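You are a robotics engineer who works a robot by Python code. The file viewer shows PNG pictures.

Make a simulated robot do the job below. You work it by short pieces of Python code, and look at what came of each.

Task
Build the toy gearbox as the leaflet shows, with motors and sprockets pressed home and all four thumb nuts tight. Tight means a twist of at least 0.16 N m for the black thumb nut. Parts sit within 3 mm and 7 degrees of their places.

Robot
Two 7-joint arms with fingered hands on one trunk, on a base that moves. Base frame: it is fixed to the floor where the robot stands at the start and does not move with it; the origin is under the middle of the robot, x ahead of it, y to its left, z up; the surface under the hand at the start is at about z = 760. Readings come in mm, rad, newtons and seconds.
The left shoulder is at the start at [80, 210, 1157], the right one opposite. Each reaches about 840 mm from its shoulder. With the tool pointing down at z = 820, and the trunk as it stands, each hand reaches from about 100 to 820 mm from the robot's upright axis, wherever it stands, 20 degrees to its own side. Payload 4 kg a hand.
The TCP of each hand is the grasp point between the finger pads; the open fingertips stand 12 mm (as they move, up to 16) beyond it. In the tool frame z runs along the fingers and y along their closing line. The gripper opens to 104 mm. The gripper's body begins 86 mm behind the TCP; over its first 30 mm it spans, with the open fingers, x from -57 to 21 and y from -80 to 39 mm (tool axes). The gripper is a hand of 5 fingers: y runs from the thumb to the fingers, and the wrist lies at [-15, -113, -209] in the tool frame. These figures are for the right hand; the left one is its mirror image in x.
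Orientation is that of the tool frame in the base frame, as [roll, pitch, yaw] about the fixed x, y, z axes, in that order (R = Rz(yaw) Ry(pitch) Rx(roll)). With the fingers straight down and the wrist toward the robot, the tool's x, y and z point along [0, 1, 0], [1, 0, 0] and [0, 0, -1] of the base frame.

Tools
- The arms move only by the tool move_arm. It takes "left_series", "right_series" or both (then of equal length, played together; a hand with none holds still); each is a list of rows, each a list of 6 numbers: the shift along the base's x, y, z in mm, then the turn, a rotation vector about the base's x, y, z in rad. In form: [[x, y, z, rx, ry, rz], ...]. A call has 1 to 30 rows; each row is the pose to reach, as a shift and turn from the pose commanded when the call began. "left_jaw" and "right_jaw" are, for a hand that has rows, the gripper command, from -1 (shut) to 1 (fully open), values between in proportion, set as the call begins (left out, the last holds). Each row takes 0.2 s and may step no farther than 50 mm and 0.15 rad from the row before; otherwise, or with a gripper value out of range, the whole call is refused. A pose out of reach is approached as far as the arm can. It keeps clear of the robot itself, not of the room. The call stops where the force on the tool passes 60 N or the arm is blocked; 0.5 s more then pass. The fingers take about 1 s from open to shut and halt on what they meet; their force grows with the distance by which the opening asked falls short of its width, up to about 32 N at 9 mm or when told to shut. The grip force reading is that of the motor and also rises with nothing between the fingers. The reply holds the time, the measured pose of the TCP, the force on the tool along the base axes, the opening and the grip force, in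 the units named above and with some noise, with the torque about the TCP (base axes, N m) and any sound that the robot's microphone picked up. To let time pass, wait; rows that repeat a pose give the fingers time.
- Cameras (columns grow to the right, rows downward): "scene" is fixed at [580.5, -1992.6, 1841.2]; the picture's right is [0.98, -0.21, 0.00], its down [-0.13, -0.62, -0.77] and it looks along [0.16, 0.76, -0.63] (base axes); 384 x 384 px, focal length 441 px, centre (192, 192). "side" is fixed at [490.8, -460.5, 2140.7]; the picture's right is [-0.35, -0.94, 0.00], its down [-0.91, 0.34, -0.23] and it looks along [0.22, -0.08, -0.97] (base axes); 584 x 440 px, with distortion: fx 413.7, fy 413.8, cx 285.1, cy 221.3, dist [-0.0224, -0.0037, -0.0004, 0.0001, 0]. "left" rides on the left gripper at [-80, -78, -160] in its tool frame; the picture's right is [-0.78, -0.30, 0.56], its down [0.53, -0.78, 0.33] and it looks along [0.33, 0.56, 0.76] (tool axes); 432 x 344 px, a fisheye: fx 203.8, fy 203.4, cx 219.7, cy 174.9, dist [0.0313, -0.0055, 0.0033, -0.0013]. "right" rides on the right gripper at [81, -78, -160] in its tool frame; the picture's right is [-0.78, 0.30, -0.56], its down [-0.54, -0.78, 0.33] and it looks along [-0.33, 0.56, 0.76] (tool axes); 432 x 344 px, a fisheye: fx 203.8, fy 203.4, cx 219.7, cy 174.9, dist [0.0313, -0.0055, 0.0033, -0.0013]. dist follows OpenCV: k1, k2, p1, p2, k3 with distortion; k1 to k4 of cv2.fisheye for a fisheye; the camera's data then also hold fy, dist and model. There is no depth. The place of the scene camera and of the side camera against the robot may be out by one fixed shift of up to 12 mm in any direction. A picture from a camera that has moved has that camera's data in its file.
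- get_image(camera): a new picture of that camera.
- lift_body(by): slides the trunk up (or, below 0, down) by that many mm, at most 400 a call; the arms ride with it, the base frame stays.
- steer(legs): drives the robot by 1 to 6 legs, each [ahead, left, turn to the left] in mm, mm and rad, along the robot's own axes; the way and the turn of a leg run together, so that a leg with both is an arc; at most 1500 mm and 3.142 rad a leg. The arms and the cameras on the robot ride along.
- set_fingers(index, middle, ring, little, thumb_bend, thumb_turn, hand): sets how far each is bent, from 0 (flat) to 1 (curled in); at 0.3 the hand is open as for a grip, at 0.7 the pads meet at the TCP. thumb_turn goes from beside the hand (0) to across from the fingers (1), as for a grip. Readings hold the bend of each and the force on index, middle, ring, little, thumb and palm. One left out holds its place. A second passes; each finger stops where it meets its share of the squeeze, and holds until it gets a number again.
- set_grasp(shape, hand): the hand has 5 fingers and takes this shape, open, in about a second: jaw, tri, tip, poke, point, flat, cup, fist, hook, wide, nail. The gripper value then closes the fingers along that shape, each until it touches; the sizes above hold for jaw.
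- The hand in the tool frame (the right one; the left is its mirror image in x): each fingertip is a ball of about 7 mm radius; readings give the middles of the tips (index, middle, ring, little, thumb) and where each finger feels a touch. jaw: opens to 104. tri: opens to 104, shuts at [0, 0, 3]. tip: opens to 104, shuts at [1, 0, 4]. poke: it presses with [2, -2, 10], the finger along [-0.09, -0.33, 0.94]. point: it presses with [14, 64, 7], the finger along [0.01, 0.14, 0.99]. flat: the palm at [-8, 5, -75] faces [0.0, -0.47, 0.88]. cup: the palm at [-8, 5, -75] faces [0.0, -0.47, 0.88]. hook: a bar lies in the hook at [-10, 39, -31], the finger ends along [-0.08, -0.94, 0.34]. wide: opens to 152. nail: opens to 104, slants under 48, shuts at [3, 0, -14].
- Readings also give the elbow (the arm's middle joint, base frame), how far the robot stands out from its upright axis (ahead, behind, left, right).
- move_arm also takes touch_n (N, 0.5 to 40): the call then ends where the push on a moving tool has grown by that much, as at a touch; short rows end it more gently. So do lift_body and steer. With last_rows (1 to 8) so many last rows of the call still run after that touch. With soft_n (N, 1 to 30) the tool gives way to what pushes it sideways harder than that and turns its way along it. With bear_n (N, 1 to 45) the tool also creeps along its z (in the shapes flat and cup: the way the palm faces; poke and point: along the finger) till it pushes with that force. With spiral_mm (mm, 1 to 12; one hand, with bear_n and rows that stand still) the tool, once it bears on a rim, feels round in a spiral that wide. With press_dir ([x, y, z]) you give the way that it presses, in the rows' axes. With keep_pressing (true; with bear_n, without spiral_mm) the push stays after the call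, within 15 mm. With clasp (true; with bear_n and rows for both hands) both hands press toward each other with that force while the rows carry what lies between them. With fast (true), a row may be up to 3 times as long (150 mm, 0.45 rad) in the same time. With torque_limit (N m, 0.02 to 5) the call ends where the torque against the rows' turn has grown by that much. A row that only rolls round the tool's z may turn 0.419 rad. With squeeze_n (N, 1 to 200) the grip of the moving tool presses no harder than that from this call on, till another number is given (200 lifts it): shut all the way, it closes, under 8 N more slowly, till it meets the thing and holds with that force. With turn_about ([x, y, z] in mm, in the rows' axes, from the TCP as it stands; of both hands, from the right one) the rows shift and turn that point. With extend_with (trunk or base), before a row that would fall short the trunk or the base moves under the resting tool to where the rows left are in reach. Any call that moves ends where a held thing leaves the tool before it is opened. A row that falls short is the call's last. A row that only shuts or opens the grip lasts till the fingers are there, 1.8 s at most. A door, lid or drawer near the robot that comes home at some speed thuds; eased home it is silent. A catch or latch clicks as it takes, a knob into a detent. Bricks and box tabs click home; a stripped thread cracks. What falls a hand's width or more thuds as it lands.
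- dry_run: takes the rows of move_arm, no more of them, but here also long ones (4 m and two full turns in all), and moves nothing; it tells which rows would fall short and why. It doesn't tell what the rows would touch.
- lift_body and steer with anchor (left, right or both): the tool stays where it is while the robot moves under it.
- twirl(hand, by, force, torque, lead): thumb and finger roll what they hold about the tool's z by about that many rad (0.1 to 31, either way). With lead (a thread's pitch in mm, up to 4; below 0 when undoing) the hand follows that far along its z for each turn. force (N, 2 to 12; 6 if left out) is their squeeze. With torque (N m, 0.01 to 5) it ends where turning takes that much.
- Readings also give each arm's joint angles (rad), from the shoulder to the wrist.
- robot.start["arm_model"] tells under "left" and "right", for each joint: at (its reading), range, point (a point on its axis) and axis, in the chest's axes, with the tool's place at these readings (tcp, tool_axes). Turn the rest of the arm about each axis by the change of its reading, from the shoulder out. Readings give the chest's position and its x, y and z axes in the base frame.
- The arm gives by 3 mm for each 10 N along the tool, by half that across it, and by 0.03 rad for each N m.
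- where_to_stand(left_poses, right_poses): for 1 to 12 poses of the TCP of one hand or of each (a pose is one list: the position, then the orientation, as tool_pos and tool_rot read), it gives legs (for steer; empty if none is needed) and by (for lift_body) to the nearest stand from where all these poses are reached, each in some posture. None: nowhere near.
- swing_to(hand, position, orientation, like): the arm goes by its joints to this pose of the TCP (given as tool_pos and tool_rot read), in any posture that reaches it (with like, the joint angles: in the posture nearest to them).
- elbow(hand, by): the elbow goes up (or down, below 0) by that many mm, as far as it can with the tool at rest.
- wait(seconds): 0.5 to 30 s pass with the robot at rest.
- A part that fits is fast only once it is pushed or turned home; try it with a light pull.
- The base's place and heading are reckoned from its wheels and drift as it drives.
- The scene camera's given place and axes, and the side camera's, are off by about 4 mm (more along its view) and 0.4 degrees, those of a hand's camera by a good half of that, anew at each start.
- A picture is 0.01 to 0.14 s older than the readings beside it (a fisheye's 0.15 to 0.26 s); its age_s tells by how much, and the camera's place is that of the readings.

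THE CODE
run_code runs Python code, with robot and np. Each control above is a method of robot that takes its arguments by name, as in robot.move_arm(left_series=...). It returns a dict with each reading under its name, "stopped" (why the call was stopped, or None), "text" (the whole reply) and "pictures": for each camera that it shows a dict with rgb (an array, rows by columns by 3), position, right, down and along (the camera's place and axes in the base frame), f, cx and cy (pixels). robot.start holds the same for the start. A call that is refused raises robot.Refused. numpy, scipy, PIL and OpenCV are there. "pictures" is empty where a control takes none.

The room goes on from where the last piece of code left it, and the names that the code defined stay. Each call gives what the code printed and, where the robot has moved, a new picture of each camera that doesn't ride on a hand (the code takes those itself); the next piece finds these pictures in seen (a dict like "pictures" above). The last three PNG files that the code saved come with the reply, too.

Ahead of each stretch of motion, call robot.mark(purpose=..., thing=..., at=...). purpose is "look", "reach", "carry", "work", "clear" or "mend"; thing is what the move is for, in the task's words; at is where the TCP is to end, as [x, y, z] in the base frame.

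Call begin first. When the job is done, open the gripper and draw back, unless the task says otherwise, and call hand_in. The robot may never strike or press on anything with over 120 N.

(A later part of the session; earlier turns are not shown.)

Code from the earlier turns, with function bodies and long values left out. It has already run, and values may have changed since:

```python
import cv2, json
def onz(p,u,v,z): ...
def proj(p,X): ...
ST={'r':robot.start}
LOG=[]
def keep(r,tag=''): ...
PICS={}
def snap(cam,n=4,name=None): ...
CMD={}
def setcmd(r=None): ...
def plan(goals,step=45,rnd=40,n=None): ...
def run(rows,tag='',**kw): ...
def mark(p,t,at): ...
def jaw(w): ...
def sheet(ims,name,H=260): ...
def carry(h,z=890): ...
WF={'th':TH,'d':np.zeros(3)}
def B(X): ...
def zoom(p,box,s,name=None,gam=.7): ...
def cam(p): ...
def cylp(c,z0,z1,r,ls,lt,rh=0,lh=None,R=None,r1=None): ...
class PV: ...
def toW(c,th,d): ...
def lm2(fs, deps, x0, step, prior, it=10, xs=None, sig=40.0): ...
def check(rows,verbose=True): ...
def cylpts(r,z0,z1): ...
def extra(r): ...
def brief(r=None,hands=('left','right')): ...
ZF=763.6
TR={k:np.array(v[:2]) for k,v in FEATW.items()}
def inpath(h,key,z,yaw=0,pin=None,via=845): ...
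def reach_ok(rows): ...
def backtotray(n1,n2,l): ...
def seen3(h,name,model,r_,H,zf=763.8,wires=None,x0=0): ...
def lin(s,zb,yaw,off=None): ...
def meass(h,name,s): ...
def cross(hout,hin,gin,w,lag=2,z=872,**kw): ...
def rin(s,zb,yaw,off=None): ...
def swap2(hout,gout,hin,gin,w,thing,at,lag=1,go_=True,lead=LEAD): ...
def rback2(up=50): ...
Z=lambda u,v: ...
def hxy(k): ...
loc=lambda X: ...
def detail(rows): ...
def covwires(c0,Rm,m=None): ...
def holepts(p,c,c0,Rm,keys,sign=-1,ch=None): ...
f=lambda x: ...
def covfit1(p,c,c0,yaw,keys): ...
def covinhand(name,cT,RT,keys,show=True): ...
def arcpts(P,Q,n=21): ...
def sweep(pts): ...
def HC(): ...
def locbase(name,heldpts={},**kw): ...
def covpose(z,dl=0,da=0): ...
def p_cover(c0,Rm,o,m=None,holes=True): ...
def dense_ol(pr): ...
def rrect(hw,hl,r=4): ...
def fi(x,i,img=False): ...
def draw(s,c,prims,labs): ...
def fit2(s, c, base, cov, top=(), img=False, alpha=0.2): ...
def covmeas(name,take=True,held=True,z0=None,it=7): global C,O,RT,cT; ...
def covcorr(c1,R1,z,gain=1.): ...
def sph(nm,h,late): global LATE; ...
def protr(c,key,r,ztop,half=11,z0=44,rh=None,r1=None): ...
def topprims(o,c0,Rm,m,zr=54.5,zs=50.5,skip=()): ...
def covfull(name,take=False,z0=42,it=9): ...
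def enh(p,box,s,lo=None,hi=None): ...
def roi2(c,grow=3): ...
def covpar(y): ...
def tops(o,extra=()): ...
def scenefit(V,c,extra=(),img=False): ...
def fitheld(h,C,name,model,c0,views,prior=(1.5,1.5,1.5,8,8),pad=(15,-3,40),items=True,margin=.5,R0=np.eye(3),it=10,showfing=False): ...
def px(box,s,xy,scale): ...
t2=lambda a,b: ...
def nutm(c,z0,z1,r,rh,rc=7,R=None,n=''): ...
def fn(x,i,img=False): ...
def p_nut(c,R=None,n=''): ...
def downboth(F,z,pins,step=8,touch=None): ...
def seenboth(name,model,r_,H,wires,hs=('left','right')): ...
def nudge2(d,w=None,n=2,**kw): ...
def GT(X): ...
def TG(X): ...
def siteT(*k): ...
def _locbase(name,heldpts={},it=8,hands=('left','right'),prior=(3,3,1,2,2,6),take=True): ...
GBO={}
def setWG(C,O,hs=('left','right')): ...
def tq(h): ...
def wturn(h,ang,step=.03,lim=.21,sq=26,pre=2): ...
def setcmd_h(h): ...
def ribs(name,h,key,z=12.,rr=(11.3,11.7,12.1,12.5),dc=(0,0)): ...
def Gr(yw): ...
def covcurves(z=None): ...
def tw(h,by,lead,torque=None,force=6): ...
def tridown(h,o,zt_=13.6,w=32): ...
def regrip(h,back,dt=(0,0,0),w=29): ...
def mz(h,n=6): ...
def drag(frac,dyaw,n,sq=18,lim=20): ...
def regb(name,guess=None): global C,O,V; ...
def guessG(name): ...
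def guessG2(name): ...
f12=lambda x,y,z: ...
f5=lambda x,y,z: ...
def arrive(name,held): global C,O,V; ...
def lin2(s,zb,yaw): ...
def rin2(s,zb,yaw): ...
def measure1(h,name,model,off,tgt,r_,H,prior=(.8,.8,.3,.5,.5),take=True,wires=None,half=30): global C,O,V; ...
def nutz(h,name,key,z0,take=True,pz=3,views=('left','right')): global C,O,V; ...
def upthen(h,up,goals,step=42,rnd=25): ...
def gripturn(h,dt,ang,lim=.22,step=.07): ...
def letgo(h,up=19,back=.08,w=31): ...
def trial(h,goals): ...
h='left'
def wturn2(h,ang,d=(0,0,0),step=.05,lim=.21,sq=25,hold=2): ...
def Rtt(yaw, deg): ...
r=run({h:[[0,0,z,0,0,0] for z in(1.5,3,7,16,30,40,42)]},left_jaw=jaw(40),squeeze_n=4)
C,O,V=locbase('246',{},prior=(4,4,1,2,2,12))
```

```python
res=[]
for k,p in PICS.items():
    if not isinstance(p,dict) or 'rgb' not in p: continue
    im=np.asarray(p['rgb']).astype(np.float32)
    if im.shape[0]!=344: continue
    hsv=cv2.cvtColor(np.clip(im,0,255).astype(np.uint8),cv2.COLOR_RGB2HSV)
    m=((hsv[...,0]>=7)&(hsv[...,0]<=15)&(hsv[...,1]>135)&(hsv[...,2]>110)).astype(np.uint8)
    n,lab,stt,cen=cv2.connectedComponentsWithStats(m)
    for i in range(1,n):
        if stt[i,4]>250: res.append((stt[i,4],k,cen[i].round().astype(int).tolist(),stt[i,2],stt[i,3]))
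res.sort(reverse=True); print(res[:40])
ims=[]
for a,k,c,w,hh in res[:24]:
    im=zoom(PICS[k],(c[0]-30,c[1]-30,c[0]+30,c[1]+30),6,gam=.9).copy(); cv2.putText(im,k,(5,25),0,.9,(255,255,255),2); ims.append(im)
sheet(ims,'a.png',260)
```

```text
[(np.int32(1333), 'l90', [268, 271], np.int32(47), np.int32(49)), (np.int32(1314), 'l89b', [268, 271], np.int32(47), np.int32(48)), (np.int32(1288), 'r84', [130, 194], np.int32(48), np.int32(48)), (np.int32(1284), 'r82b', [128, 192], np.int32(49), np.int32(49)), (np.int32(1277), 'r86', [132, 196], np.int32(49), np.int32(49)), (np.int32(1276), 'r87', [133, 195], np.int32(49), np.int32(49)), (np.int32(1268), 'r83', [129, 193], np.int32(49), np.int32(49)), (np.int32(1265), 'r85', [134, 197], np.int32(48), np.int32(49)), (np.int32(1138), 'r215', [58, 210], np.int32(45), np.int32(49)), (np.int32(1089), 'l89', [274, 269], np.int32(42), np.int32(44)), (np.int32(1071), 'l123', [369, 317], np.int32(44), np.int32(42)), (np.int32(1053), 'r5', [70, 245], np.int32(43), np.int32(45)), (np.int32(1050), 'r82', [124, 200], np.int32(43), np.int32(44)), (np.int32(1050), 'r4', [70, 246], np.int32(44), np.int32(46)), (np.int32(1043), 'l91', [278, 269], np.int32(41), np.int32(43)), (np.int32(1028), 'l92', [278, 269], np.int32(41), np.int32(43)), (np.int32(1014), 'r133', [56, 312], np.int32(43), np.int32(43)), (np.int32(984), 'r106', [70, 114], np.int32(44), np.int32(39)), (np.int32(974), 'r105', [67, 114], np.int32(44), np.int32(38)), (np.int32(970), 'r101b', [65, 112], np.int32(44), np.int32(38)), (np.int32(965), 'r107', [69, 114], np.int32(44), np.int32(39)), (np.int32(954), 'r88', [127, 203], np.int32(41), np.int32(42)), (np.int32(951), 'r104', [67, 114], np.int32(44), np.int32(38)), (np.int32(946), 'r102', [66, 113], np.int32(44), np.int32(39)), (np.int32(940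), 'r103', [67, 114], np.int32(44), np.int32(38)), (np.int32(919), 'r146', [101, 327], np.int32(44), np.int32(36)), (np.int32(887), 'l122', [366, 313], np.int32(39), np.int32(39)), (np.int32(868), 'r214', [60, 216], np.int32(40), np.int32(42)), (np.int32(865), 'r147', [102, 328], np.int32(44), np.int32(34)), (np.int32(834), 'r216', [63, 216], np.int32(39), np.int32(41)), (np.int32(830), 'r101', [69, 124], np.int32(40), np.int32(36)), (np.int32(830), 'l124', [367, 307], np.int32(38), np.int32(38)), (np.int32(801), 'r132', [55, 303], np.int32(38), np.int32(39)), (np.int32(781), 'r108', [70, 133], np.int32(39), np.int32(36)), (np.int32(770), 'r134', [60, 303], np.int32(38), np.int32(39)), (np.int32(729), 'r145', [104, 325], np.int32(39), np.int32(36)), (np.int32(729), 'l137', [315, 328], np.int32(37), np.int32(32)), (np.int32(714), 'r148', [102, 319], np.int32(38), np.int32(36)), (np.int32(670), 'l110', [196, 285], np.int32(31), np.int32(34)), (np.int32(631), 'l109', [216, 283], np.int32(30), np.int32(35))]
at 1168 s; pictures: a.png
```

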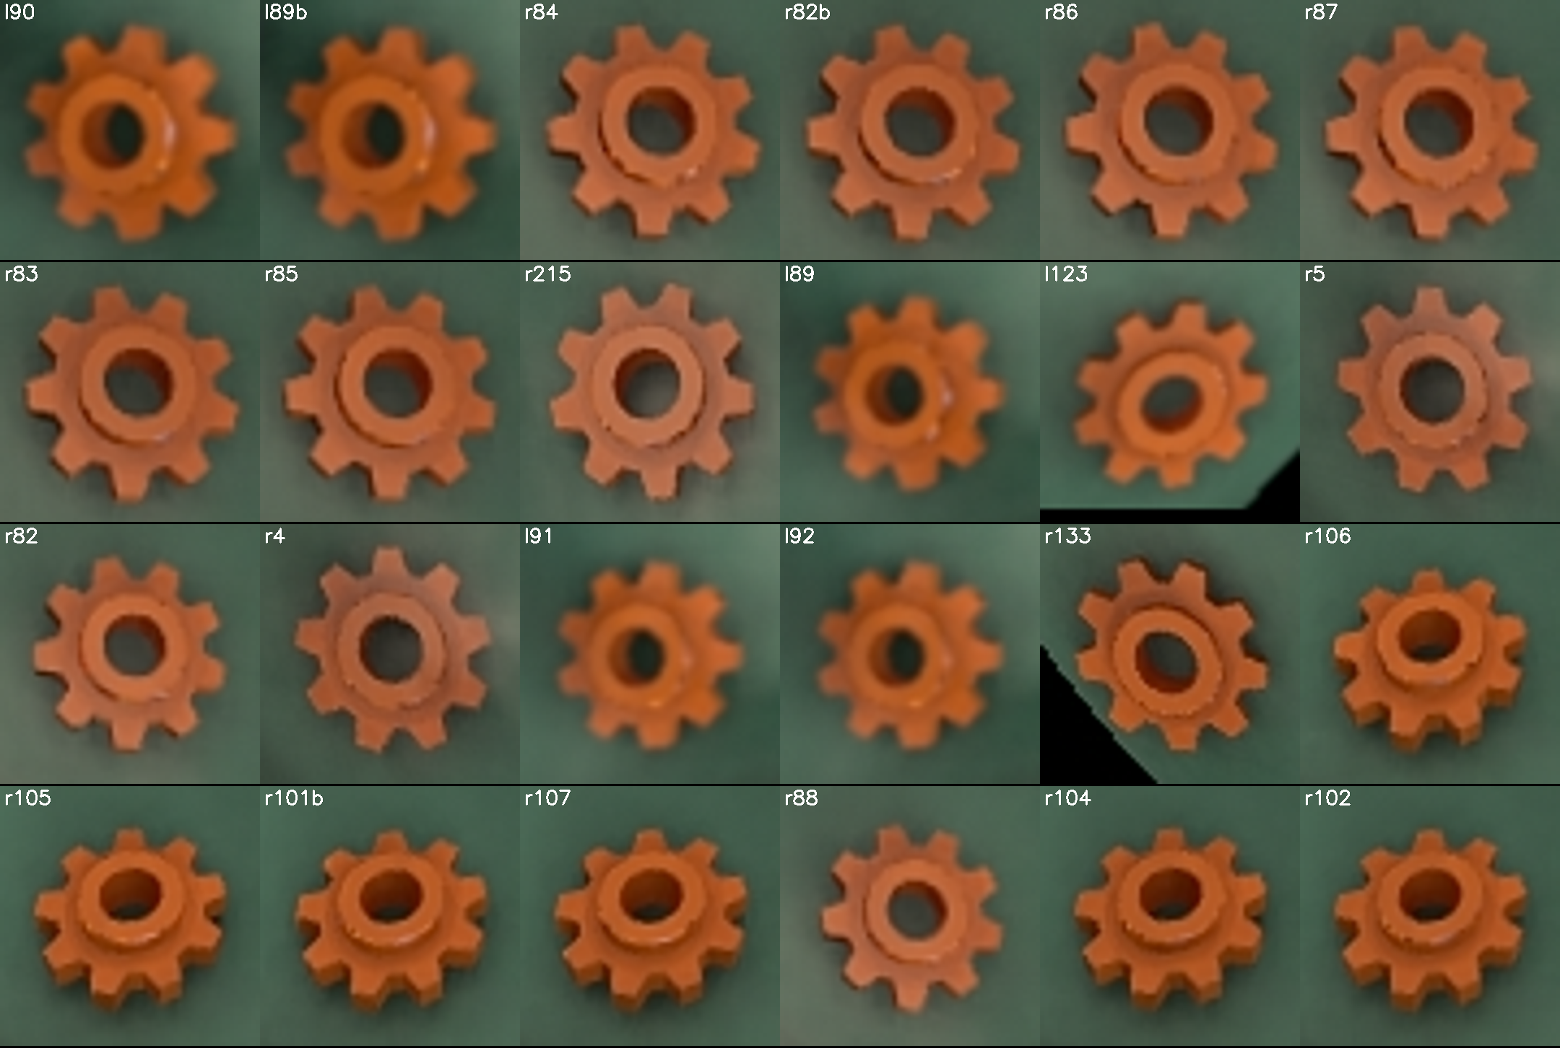

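```python
SP=dict(td=5.,H=10.,rt=19.,rr=14.,rh=10.,rb=6.,w0=3.2,w1=1.9)
def sprpts(ph,m):
    P=[]
    for k in range(9):
        a=ph+k*2*np.pi/9; u=np.array([np.cos(a),np.sin(a)]); v=np.array([-u[1],u[0]]); r0=np.sqrt(m['rr']**2-m['w0']**2)
        P.append([u*r0-v*m['w0'],u*m['rt']-v*m['w1'],u*m['rt']+v*m['w1'],u*r0+v*m['w0']])
    return np.array(P)
def sprm(c,ph,m,R=None,n='',floor=False):
    R=np.eye(3) if R is None else R; c=np.array(c,float); P=sprpts(ph,m); f=lambda Q,z:np.c_[Q,np.full(len(Q),z)]@R.T+c
    out=cylp(c,0,m['td'],m['rr'],n+'ds',n+'dt',R=R)[:1]+[('h',np.r_[f(q,0),f(q,m['td'])],n+'ds') for q in P]+[('p',f(P.reshape(-1,2),m['td']),n+'dt')]
    return out+cylp(c,m['td'],m['H'],m['rh'],n+'hs',n+'ht',rh=m['rb'],lh=n+'hole',R=R)
ims=[]
for k,uv in [('r106',(70,114)),('r102',(66,113)),('r146',(101,327)),('l90',(268,271)),('r84',(130,194))]:
    c=cam(PICS[k]); X=onz(c,uv[0],uv[1],ZF+5); X=np.r_[X[:2],ZF]
    uvp=proj(c,X+cylpts(24,-1,13)); m_=np.zeros((344,432),np.uint8); cv2.fillPoly(m_,[cv2.convexHull(uvp.round().astype(np.int32))],1)
    v=PV(c,(*(uvp.min(0)-2),*np.minimum(uvp.max(0)+3,[431,343])),m_,ss=8,hp=.3)
    es=[np.mean(v.fit(c,sprm(X,ph,SP))**2) for ph in np.arange(0,.7,.05)]; ph0=np.argmin(es)*.05
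    keys=list(SP)
    def F(x,img=False): return v.fit(c,sprm(X+[x[0],x[1],0],ph0+x[2]/20,{q:SP[q]+x[3+i] for i,q in enumerate(keys)}),img)
    x,e,sd=lm2([F],[range(11)],np.zeros(11),[.3]*11,[4,4,4]+[3]*8,it=14)
    print(k,'dist',round(np.linalg.norm(X-c['position'])),'elev',round(np.degrees(np.arcsin((c['position'][2]-ZF)/np.linalg.norm(X-c['position'])))),{q:round(SP[q]+x[3+i],1) for i,q in enumerate(keys)},np.round(e,1))
    ims+=[v.I,F(x,True)]
sheet(ims,'a.png',330)
```

```text
r106 dist 191 elev 56 {'td': np.float64(7.8), 'H': np.float64(11.8), 'rt': np.float64(19.0), 'rr': np.float64(14.7), 'rh': np.float64(10.7), 'rb': np.float64(6.1), 'w0': np.float64(3.6), 'w1': np.float64(2.4)} [6.8]
r102 dist 193 elev 55 {'td': np.float64(7.8), 'H': np.float64(11.9), 'rt': np.float64(19.1), 'rr': np.float64(14.7), 'rh': np.float64(10.7), 'rb': np.float64(6.1), 'w0': np.float64(3.6), 'w1': np.float64(2.3)} [6.6]
r146 dist 209 elev 71 {'td': np.float64(6.7), 'H': np.float64(10.6), 'rt': np.float64(19.2), 'rr': np.float64(14.7), 'rh': np.float64(10.6), 'rb': np.float64(6.1), 'w0': np.float64(3.7), 'w1': np.float64(2.4)} [7.5]
l90 dist 168 elev 69 {'td': np.float64(6.7), 'H': np.float64(10.6), 'rt': np.float64(19.2), 'rr': np.float64(14.4), 'rh': np.float64(10.9), 'rb': np.float64(5.7), 'w0': np.float64(4.2), 'w1': np.float64(2.5)} [7.8]
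r84 dist 168 elev 73 {'td': np.float64(6.3), 'H': np.float64(10.5), 'rt': np.float64(19.3), 'rr': np.float64(14.9), 'rh': np.float64(10.6), 'rb': np.float64(6.2), 'w0': np.float64(3.7), 'w1': np.float64(2.4)} [6.6]
at 1168 s; pictures: a.png
```

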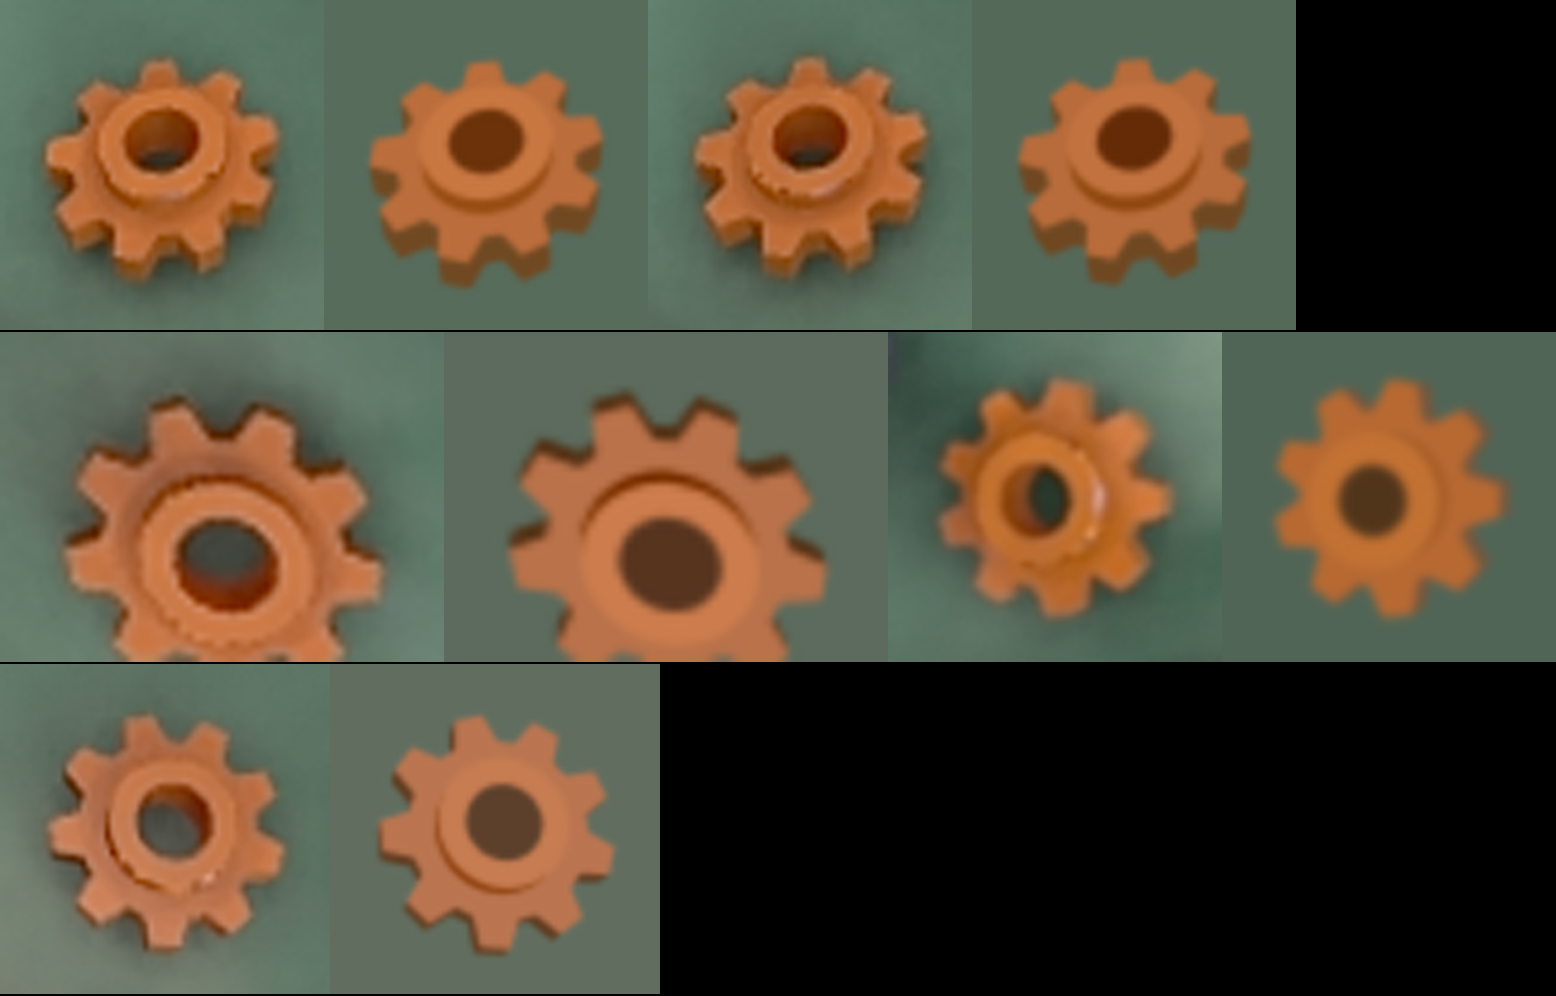

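```python
import linecache
keys=sorted([k for k in linecache.cache if k.startswith('code')],key=lambda k:int(k[4:]))
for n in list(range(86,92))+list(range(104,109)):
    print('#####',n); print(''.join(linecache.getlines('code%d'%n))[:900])
for i,(tag,r) in enumerate(LOG):
    for h in('left','right'):
        f=np.array(r[h+'_fingertips']); 
        if 55<i<135 and r[h+'_tool_pos'][2]<800: print(i,r['time'],h,'z',r[h+'_tool_pos'][2],'w',r[h+'_gripper_width'],'F',r[h+'_force'][2],f[0],f[4],r[h+'_finger forces'][0],r[h+'_finger forces'][4],(r.get(h+'_touch') or [None]*5)[0],(r.get(h+'_touch') or [None]*5)[4])
```

```text
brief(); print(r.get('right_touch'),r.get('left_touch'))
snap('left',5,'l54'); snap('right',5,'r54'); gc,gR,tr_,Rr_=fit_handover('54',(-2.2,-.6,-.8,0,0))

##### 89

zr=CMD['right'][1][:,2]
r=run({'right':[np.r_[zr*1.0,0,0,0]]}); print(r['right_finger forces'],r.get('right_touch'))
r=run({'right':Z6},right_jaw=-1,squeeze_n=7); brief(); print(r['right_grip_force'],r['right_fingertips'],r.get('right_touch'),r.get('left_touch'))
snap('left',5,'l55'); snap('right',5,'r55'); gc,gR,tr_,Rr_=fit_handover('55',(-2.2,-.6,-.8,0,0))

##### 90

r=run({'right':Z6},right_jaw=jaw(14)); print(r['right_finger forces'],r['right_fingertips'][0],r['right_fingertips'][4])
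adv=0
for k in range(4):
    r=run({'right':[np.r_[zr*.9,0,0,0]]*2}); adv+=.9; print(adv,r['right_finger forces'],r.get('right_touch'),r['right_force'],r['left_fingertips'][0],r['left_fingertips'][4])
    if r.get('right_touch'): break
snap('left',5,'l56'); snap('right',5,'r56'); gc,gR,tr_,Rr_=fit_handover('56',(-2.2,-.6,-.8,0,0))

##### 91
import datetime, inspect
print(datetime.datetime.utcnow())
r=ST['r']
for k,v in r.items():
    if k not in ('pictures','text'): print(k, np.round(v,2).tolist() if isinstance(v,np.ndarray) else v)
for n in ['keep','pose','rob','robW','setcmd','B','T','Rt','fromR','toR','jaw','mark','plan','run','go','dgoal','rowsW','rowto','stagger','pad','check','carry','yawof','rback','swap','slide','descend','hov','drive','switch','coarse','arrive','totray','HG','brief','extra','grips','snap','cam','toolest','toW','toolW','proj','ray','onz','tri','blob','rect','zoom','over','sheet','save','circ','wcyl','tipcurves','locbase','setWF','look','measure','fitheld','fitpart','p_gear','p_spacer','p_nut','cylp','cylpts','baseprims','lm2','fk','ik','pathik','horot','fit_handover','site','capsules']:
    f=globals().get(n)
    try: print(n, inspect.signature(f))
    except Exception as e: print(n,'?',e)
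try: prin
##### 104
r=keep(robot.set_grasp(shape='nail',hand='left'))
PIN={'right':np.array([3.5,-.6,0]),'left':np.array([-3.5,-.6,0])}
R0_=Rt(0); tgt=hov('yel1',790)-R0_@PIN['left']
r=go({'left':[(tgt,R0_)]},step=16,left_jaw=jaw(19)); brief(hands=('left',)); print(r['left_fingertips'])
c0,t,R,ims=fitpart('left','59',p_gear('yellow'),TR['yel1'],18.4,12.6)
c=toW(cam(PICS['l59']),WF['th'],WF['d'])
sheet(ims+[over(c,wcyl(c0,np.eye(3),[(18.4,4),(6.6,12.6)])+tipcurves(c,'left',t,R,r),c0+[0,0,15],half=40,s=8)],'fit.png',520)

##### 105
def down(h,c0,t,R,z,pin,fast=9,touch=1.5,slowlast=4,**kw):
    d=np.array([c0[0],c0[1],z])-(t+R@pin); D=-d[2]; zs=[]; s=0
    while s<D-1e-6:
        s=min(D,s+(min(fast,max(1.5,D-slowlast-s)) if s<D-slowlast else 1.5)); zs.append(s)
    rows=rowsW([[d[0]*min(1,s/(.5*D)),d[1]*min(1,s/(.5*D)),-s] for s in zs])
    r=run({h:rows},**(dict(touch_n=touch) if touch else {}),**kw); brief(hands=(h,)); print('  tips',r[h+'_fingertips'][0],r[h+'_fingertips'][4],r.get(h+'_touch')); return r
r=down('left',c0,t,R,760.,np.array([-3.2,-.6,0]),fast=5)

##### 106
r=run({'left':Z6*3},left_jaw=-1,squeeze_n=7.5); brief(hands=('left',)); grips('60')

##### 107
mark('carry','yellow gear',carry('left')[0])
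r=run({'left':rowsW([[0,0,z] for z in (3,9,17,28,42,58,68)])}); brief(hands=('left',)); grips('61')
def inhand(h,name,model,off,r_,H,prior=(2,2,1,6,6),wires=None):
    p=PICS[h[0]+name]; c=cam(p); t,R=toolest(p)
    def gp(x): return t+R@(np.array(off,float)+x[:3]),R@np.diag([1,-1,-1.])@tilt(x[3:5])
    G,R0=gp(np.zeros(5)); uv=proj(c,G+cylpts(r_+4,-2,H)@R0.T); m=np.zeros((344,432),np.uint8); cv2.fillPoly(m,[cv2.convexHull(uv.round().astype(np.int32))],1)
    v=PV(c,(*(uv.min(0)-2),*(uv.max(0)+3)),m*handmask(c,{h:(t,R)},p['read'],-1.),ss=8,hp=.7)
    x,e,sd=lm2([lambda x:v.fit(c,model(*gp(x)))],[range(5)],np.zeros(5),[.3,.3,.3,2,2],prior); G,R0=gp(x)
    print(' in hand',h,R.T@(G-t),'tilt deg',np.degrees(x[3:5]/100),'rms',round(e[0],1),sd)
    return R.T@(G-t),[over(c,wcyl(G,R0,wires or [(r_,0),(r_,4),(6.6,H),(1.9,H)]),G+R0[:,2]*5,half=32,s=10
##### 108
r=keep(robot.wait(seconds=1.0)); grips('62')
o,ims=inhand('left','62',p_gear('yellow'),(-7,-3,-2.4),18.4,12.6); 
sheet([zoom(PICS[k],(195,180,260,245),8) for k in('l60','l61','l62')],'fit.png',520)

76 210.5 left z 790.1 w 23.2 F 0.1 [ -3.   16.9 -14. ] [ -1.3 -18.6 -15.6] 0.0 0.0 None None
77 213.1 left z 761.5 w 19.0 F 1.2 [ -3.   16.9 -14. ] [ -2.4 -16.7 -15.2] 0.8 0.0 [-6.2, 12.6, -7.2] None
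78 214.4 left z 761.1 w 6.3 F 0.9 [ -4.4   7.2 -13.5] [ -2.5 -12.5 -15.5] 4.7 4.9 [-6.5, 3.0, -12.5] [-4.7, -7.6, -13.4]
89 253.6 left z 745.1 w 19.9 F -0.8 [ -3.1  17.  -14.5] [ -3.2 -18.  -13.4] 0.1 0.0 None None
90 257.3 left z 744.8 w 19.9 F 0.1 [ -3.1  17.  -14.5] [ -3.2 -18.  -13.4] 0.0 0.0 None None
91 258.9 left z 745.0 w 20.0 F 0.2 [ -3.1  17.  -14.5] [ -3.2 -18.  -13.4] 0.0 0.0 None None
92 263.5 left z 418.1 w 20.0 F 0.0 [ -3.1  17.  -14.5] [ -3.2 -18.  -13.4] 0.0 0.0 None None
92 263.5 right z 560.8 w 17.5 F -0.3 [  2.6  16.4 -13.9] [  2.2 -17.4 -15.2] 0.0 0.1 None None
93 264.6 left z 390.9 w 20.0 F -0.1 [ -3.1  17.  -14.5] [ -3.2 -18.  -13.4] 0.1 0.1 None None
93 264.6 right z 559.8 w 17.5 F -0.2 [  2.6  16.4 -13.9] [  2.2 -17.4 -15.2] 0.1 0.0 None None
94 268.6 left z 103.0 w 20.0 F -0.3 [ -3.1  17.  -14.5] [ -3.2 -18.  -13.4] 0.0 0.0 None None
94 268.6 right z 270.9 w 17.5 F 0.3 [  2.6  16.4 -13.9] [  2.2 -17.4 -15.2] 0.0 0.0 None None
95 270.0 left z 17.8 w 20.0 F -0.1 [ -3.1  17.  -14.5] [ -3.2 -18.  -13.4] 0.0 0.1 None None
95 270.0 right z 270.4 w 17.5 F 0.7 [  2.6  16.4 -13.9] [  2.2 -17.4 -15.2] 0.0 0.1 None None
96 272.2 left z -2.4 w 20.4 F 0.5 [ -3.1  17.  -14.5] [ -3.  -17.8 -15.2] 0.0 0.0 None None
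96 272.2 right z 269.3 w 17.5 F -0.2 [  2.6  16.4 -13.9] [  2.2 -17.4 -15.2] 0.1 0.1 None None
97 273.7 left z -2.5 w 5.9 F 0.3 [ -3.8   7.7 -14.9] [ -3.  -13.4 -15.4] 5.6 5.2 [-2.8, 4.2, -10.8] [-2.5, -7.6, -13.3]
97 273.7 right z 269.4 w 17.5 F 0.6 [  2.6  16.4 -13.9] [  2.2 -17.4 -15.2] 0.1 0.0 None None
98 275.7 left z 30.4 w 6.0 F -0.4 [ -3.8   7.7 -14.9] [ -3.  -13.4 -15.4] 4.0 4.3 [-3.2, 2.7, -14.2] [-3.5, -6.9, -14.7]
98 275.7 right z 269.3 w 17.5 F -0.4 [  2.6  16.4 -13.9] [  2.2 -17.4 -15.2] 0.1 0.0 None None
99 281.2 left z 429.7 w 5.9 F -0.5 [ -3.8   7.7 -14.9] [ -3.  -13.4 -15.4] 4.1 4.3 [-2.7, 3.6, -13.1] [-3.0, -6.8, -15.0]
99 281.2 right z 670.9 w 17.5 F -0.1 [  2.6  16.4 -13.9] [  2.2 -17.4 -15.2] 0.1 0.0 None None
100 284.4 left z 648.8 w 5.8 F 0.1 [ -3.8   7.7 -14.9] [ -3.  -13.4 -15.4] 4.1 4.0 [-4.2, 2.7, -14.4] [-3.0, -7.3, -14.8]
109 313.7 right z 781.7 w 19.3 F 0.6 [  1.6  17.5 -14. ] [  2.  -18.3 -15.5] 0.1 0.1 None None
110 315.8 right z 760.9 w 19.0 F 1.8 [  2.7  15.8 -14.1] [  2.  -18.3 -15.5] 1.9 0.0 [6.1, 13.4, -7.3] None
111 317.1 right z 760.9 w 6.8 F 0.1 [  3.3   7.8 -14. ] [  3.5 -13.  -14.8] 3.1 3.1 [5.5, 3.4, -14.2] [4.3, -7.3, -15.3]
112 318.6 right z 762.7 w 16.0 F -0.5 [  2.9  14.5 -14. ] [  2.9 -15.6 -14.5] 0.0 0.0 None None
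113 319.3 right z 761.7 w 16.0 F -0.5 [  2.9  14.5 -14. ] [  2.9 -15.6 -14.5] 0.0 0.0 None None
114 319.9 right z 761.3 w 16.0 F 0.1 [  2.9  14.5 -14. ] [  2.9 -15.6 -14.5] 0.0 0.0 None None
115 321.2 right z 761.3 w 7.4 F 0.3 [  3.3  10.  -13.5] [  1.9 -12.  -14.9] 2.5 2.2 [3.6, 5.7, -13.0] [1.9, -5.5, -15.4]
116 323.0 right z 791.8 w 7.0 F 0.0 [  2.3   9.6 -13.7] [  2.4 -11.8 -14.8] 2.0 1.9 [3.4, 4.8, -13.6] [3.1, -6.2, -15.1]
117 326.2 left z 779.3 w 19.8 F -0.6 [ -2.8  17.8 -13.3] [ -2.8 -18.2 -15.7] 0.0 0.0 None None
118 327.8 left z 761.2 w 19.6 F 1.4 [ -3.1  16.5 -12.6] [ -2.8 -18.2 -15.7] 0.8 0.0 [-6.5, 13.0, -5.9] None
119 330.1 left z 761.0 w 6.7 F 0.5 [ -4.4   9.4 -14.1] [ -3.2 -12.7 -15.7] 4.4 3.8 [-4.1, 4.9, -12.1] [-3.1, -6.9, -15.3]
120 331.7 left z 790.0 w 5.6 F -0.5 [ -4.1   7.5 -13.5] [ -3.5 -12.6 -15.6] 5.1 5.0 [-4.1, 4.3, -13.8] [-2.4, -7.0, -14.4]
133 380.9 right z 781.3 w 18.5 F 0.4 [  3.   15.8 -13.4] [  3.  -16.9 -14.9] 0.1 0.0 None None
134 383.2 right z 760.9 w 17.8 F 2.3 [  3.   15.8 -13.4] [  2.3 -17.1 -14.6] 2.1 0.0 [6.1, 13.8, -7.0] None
at 1168 s; pictures: none, as the robot has not moved
```

```python
save_=dict(CMD)
for hh,sa,yaws in [('right',-1,(-45,-55,-62,-70)),('left',-1,(-55,-62)),('left',1,(-108,-115,-125)),('right',1,(-108,-115,-125))]:
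    s=siteT('red',sa)
    for yw in yaws:
        q0=np.array(ST['r'][hh+'_joint angles'])
        off=[3 if hh=='right' else -3,-.6,-7]
        goals=(rin if hh=='right' else lin)(s,834,yw,off=np.array(off))
        print(hh,sa,yw,end=' '); trial(hh,goals)
```

```text
right -1 -45 right leaf/wall/table [  5.6 162.  171.4] ik 0.0 elbow [376.3 113.  998.2]
arm-arm -57
     every row is in reach
right -1 -55 right leaf/wall/table [ 23.2 163.9 171.6] ik 0.0 elbow [376.7 115.8 997.8]
arm-arm -55
     every row is in reach
right -1 -62 right leaf/wall/table [ 36.  153.1 171.9] ik 0.0 elbow [379.  116.1 998.2]
arm-arm -54
     every row is in reach
right -1 -70 right leaf/wall/table [ 49.5 139.3 171.9] ik 0.0 elbow [383.7 115.  999.6]
arm-arm -53
     right hand would fall short: row 8, 9 (row 8: the arm would meet the other arm; short by 9.0 mm and 0.017 rad; the last pose is in reach with the trunk moved by -50.0 mm; with extend_with the robot looks for a place from which the
left -1 -55 left leaf/wall/table [ 10.5  76.6 171.6] ik 0.0 elbow [734.5 202.6 998.7]
arm-arm 98
     every row is in reach
left -1 -62 left leaf/wall/table [ 12.6  80.2 171.7] ik 0.0 elbow [734.7 212.6 996. ]
arm-arm 99
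     every row is in reach
left 1 -108 left leaf/wall/table [128.5  59.9 171.8] ik 0.0 elbow [734.9 226.7 992.9]
arm-arm 100
     every row is in reach
left 1 -115 left leaf/wall/table [134.8  48.  171.5] ik 0.0 elbow [737.2 218.6 994.8]
arm-arm 101
     every row is in reach
left 1 -125 left leaf/wall/table [134.7  32.6 171.4] ik 0.0 elbow [741.4 204.6 998.7]
arm-arm 101
     every row is in reach
right 1 -108 right leaf/wall/table [ 51.9  38.3 171.3] ik 0.0 elbow [ 462.6   66.3 1047. ]
arm-arm -73
     right hand would fall short: row 7, 8, 9, 10, 11, 12, 13 (row 7: the arm would meet the other arm; short by 35.0 mm and 0.052 rad; the last pose is in reach with the trunk moved by -50.0 mm; with extend_with the robot looks for a 
right 1 -115 right leaf/wall/table [ 51.9  33.  171.3] ik 0.0 elbow [ 476.8   63.2 1058. ]
arm-arm -69
     right hand would fall short: row 7, 8, 9, 10, 11, 12, 13 (row 7: the arm would meet the other arm; short by 38.0 mm and 0.087 rad; the last pose is in reach with the trunk moved by -50.0 mm; with extend_with the robot looks for a 
right 1 -125 right leaf/wall/table [ 52.1  28.1 171.4] ik 0.0 elbow [ 498.7   58.  1078.1]
arm-arm -74
     right hand would fall short: row 7, 8, 9, 10, 11, 12, 13 (row 7: the arm would meet the other arm; short by 41.0 mm and 0.14 rad; another posture of the arm reaches the last pose; with extend_with the robot looks for a place from
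at 1168 s; pictures: scene, side
```

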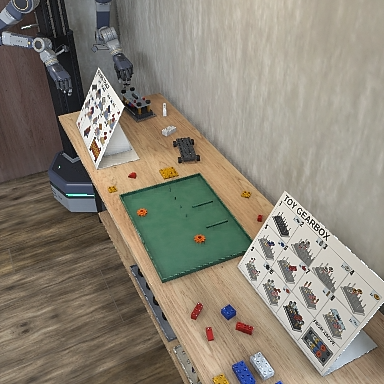

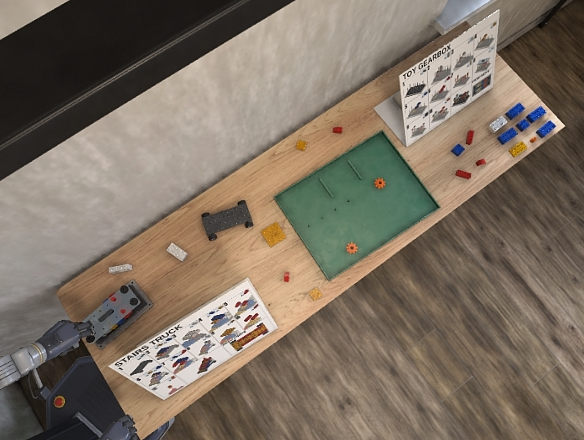

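```python
GB0=dict(GBO)
h='left'
rows=plan({h:[carry(h)]},45,20); check(rows); assert reach_ok(rows)
mark('clear','black thumb nut',carry(h)[0])
run(rows); brief()
mark('reach','orange sprockets',B([474,-991,770]))
for g in('left','right'):
    r=keep(robot.set_grasp(shape='nail',hand=g)); print(g,r[g+'_fingertips'],r[g+'_gripper_width'])
setcmd()
backtotray('247','248',-990); brief()
sheet([zoom(PICS[k],(0,0,432,344),2) for k in('l248','r248')],'a.png',620)
```

```text
left leaf/wall/table [133.4  53.1 181.5] ik 0.0 elbow [ 652.9  486.2 1071.7]
arm-arm 96
t 1170.2 stopped   
  left T [761.8  89.6 889.2] rot [3.138, 0.002, 0.821] F [0.1, 1.1, -0.5] M [-0.01, -0.01, 0.0] w 41.0 ff [0.1, 0.0, 0.0, 0.0, 0.0, 0.0] elb [ 651.5  487.4 1075. ]
  right T [376.2 -26.3 889.7] rot [3.136, -0.002, 0.826] F [0.9, 0.4, -0.5] M [0.0, 0.02, 0.0] w 30.1 ff [0.1, 0.1, 0.1, 0.0, 0.0, 0.2] elb [ 121.5  296.  1093.5]
left [[-0.8, 57.6, 1.9], [9.3, -3.7, -44.0], [25.0, -7.1, -54.4], [36.9, -7.8, -62.1], [-0.4, -58.8, 2.4]] 99.0
right [[0.1, 58.4, 1.8], [-7.5, -3.4, -47.0], [-24.2, -7.7, -55.3], [-36.0, -7.5, -61.8], [-0.2, -57.9, 2.0]] 99.5
t 1175.4 None  odo [25.8 26.9] 1.6 w 98.6 95.7
 coarse 19 of 67 scale 0.9987 shift [ 3.5 14.6] dth 1.69
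 robot at [24.1 27.1] -0.1
t 1184.2 None  odo [  30.2 -973.7] 1.2 w 98.6 95.7
 coarse 123 of 251 scale 0.9983 shift [-14.6  -6.2] dth -1.12
 robot at [  37.7 -990.9] 2.6
 tray-base [  7.6 -17.2] 1.42
t 1184.2 stopped   
  left T [ 307.4 -776.4  888.5] rot [-3.141, -0.001, 2.158] F [-0.2, 0.5, 0.7] M [-0.05, -0.02, 0.02] w 98.6 ff [0.0, 0.0, 0.1, 0.0, 0.1, 0.0] elb [-104.9 -790.7 1077.2]
  right T [  329.1 -1177.5   890.4] rot [3.135, -0.005, 2.162] F [0.2, -1.1, -0.6] M [0.0, 0.02, 0.01] w 95.7 ff [0.0, 0.0, 0.1, 0.0, 0.1, 0.1] elb [  -43.3 -1349.9  1096.4]
at 1188 s; pictures: scene, side, a.png
```

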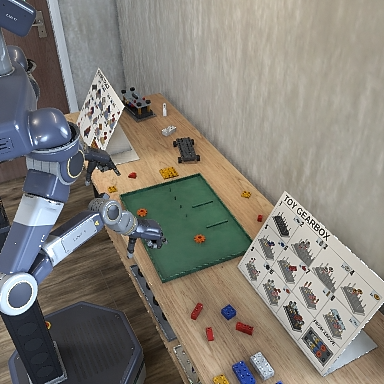

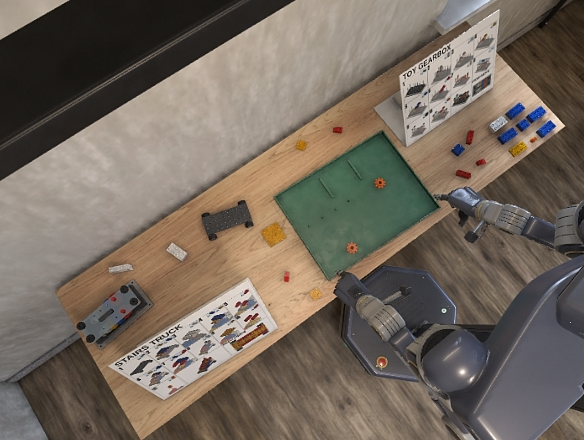

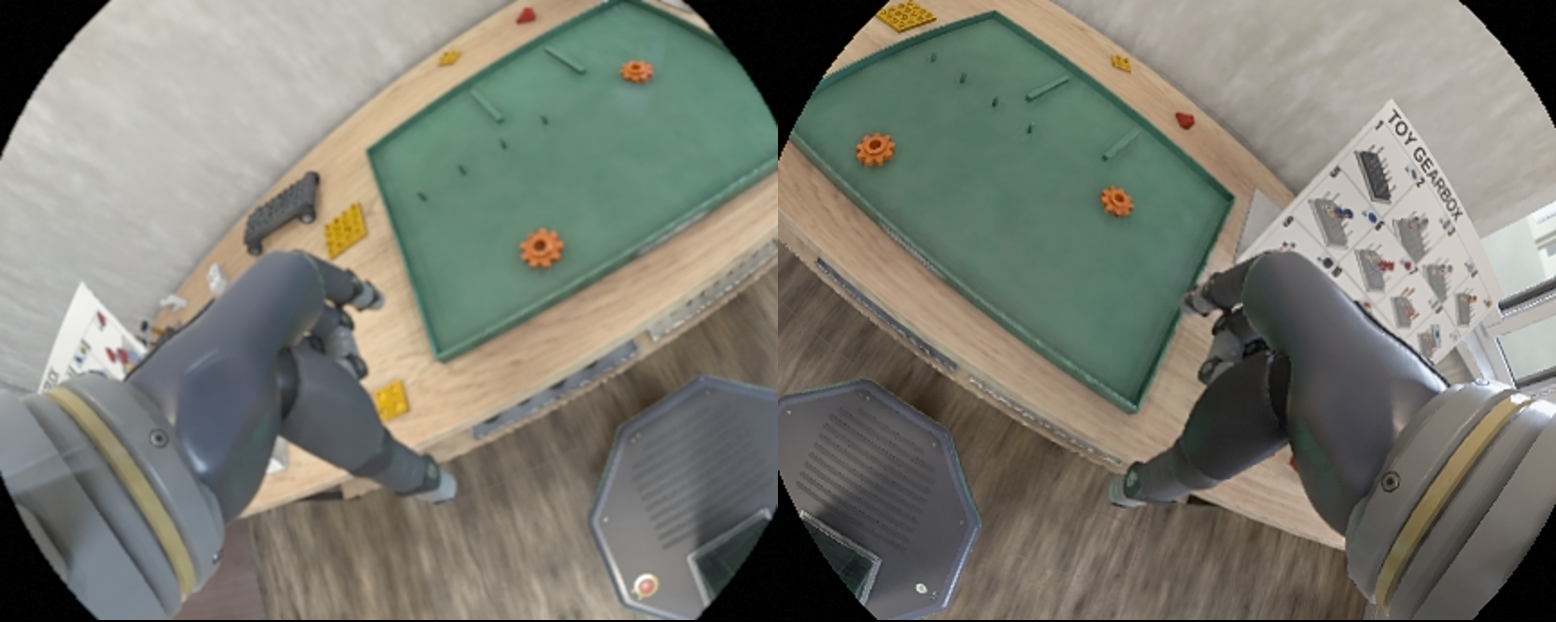

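```python
SP=dict(td=5.8,H=9.8,rt=19.1,rr=14.6,rh=10.6,rb=6.1,w0=3.6,w1=2.3)
def fitspr(c,X,mask=None,ph=None,prior=(4,4,6),pad=24,hp=.4):
    X=np.array(X,float)
    for it in range(2):
        uvp=proj(c,X+cylpts(pad+(3,0)[it],-1,13)); m_=np.zeros((344,432),np.uint8); cv2.fillPoly(m_,[cv2.convexHull(uvp.round().astype(np.int32))],1)
        v=PV(c,(*np.maximum(uvp.min(0)-2,0),*np.minimum(uvp.max(0)+3,[431,343])),m_ if mask is None else m_*mask,ss=8,hp=hp)
        if ph is None or it==1:
            if it==0:
                x,e,sd=lm2([lambda x:v.fit(c,cylp(X+[x[0],x[1],0],0,6,17,'a','b',rh=6,lh='h'))],[range(2)],np.zeros(2),.6,prior[:2]); X=X+[x[0],x[1],0]
            phs=np.arange(0,.69,.05) if ph is None else [ph]; ph=phs[int(np.argmin([np.mean(v.fit(c,sprm(X,q,SP))**2) for q in phs]))]
        F=lambda x,img=False:v.fit(c,sprm(X+[x[0],x[1],0],ph+x[2]/20,SP),img)
        x,e,sd=lm2([F],[range(3)],np.zeros(3),.3,prior); im=F(x,True); X=X+[x[0],x[1],0]; ph=ph+x[2]/20
    return X,ph%(2*np.pi/9),e[0],[v.I*(.5+.5*v.W[...,None]),im]
ims=[];SPF={}
for g,k in[('left','spr1'),('right','spr1'),('left','spr2'),('right','spr2')]:
    c=toW(cam(PICS[g[0]+'248']),WF['th'],WF['d']); X,ph,e,im=fitspr(c,[*TR[k],ZF]); ims+=im; SPF[g,k]=(X,ph); print(g,k,X,round(np.degrees(ph),1),round(e,1))
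sheet(ims,'a.png',300)
p0=robot.start['pictures']['side'] if 'pictures' in robot.start else None
p1=snap('side',6)
print(None if p0 is None else p0['rgb'].shape,[k for k in PICS if k[0] not in 'lr'])
sheet([zoom(p,(60,260,180,370),7,gam=1) for p in(p0,p1)],'b.png',700)
```

```text
left spr1 [ 409.6 -882.5  763.6] 6.0 5.0
right spr1 [ 411.6 -879.3  763.6] 6.2 6.2
left spr2 [  539.9 -1100.9   763.6] 11.8 4.9
right spr2 [  542.8 -1099.3   763.6] 12.5 5.6
(440, 584, 3) ['s35', 'si68', 'sc68', 's181', 'c181', 's199', 's213a', 's213b']
at 1192 s; pictures: a.png, b.png
```

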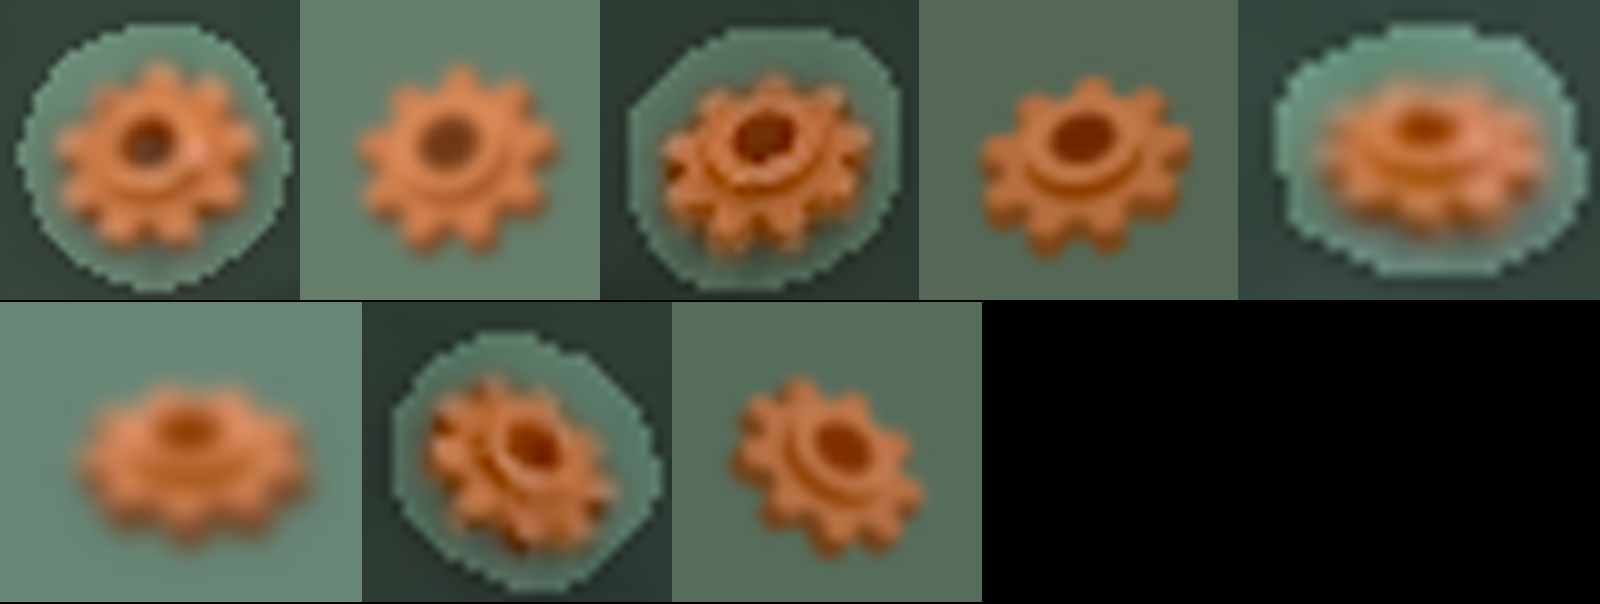

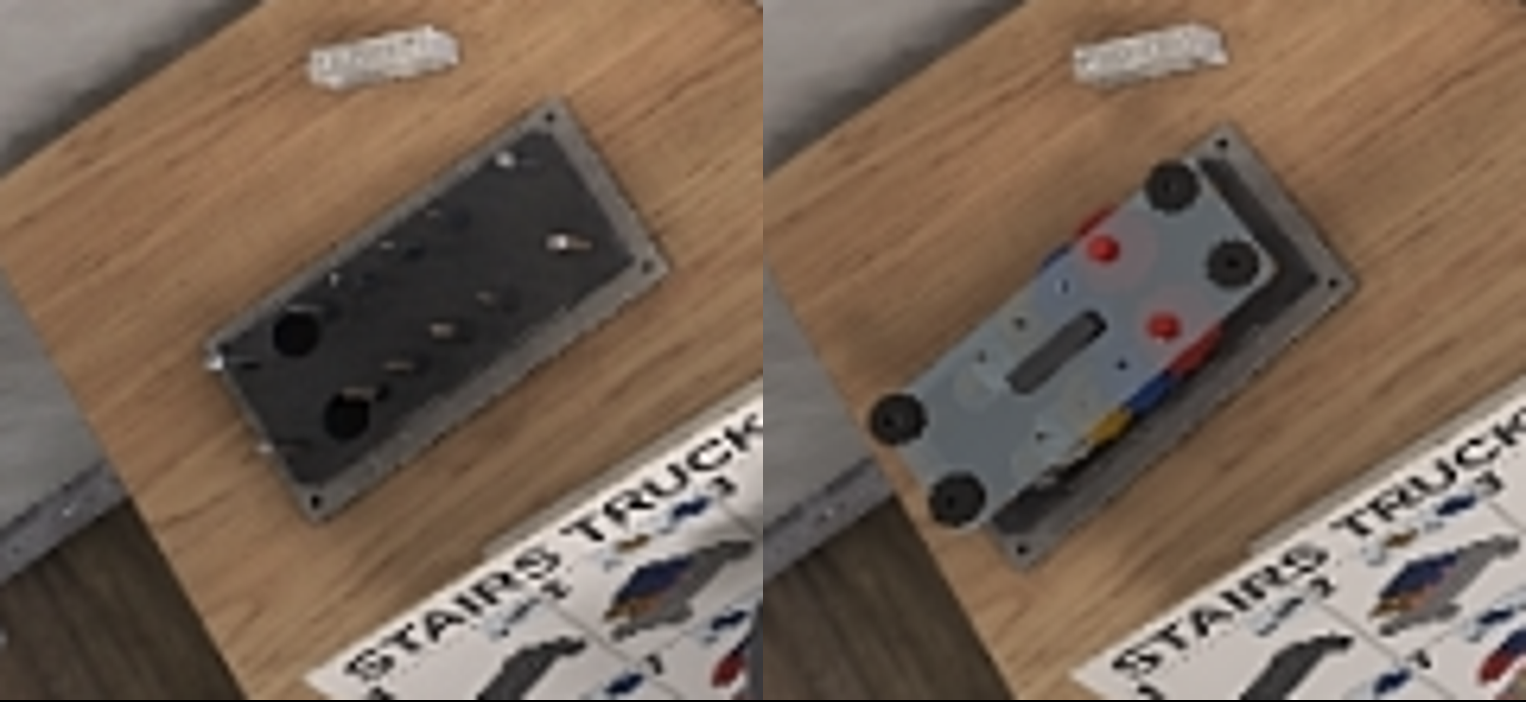

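```python
k=700/110
def H3(p,pts): return np.array([onz(p,60+u/k-.5,260+v/k-.5,768.5) for u,v in pts])
A_=H3(p0,[(550,118),(647,267),(315,501)]); B_=H3(p1,[(459,143),(570,283),(260,550)])
print(np.linalg.norm(B_-A_,axis=1),'centre',np.linalg.norm((B_[0]+B_[2])/2-(A_[0]+A_[2])/2))
PN={'left':np.array([-2.8,-.6,0]),'right':np.array([2.8,-.6,0])}
for yl,yr in[(-14,12),(-34,32),(-14,32),(6,12)]:
    G={'left':inpath('left','spr1',790,yl,PN['left'],via=830),'right':inpath('right','spr2',790,yr,PN['right'],via=830)}
    rows=plan(G,42,30); print(yl,yr,len(rows['left'])); check(rows); print(reach_ok(rows))
```

```text
[50.3 41.9 37.4] centre 42.715087952469354
-14 12 9
left leaf/wall/table [197.4 402.9 185.7] ik 0.0 elbow [  10.4 -768.9 1000.7]
right leaf/wall/table [465.7 272.  171.2] ik 0.0 elbow [  134.6 -1167.    987.1]
arm-arm 118
True
-34 32 9
left leaf/wall/table [197.7 395.8 181. ] ik 0.0 elbow [  27.  -762.6  996. ]
right leaf/wall/table [501.5 264.1 171.5] ik 0.0 elbow [  156.2 -1136.1   993.1]
arm-arm 145
True
-14 32 9
left leaf/wall/table [197.4 402.9 185.7] ik 0.0 elbow [  10.4 -768.9 1000.7]
right leaf/wall/table [501.5 264.1 171.5] ik 0.0 elbow [  156.2 -1136.1   993.1]
arm-arm 130
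True
6 12 9
left leaf/wall/table [196.9 405.5 186.2] ik 0.0 elbow [   8.8 -781.7 1001.2]
right leaf/wall/table [465.7 272.  171.2] ik 0.0 elbow [  134.6 -1167.    987.1]
arm-arm 80
True
at 1197 s; pictures: scene, side
```

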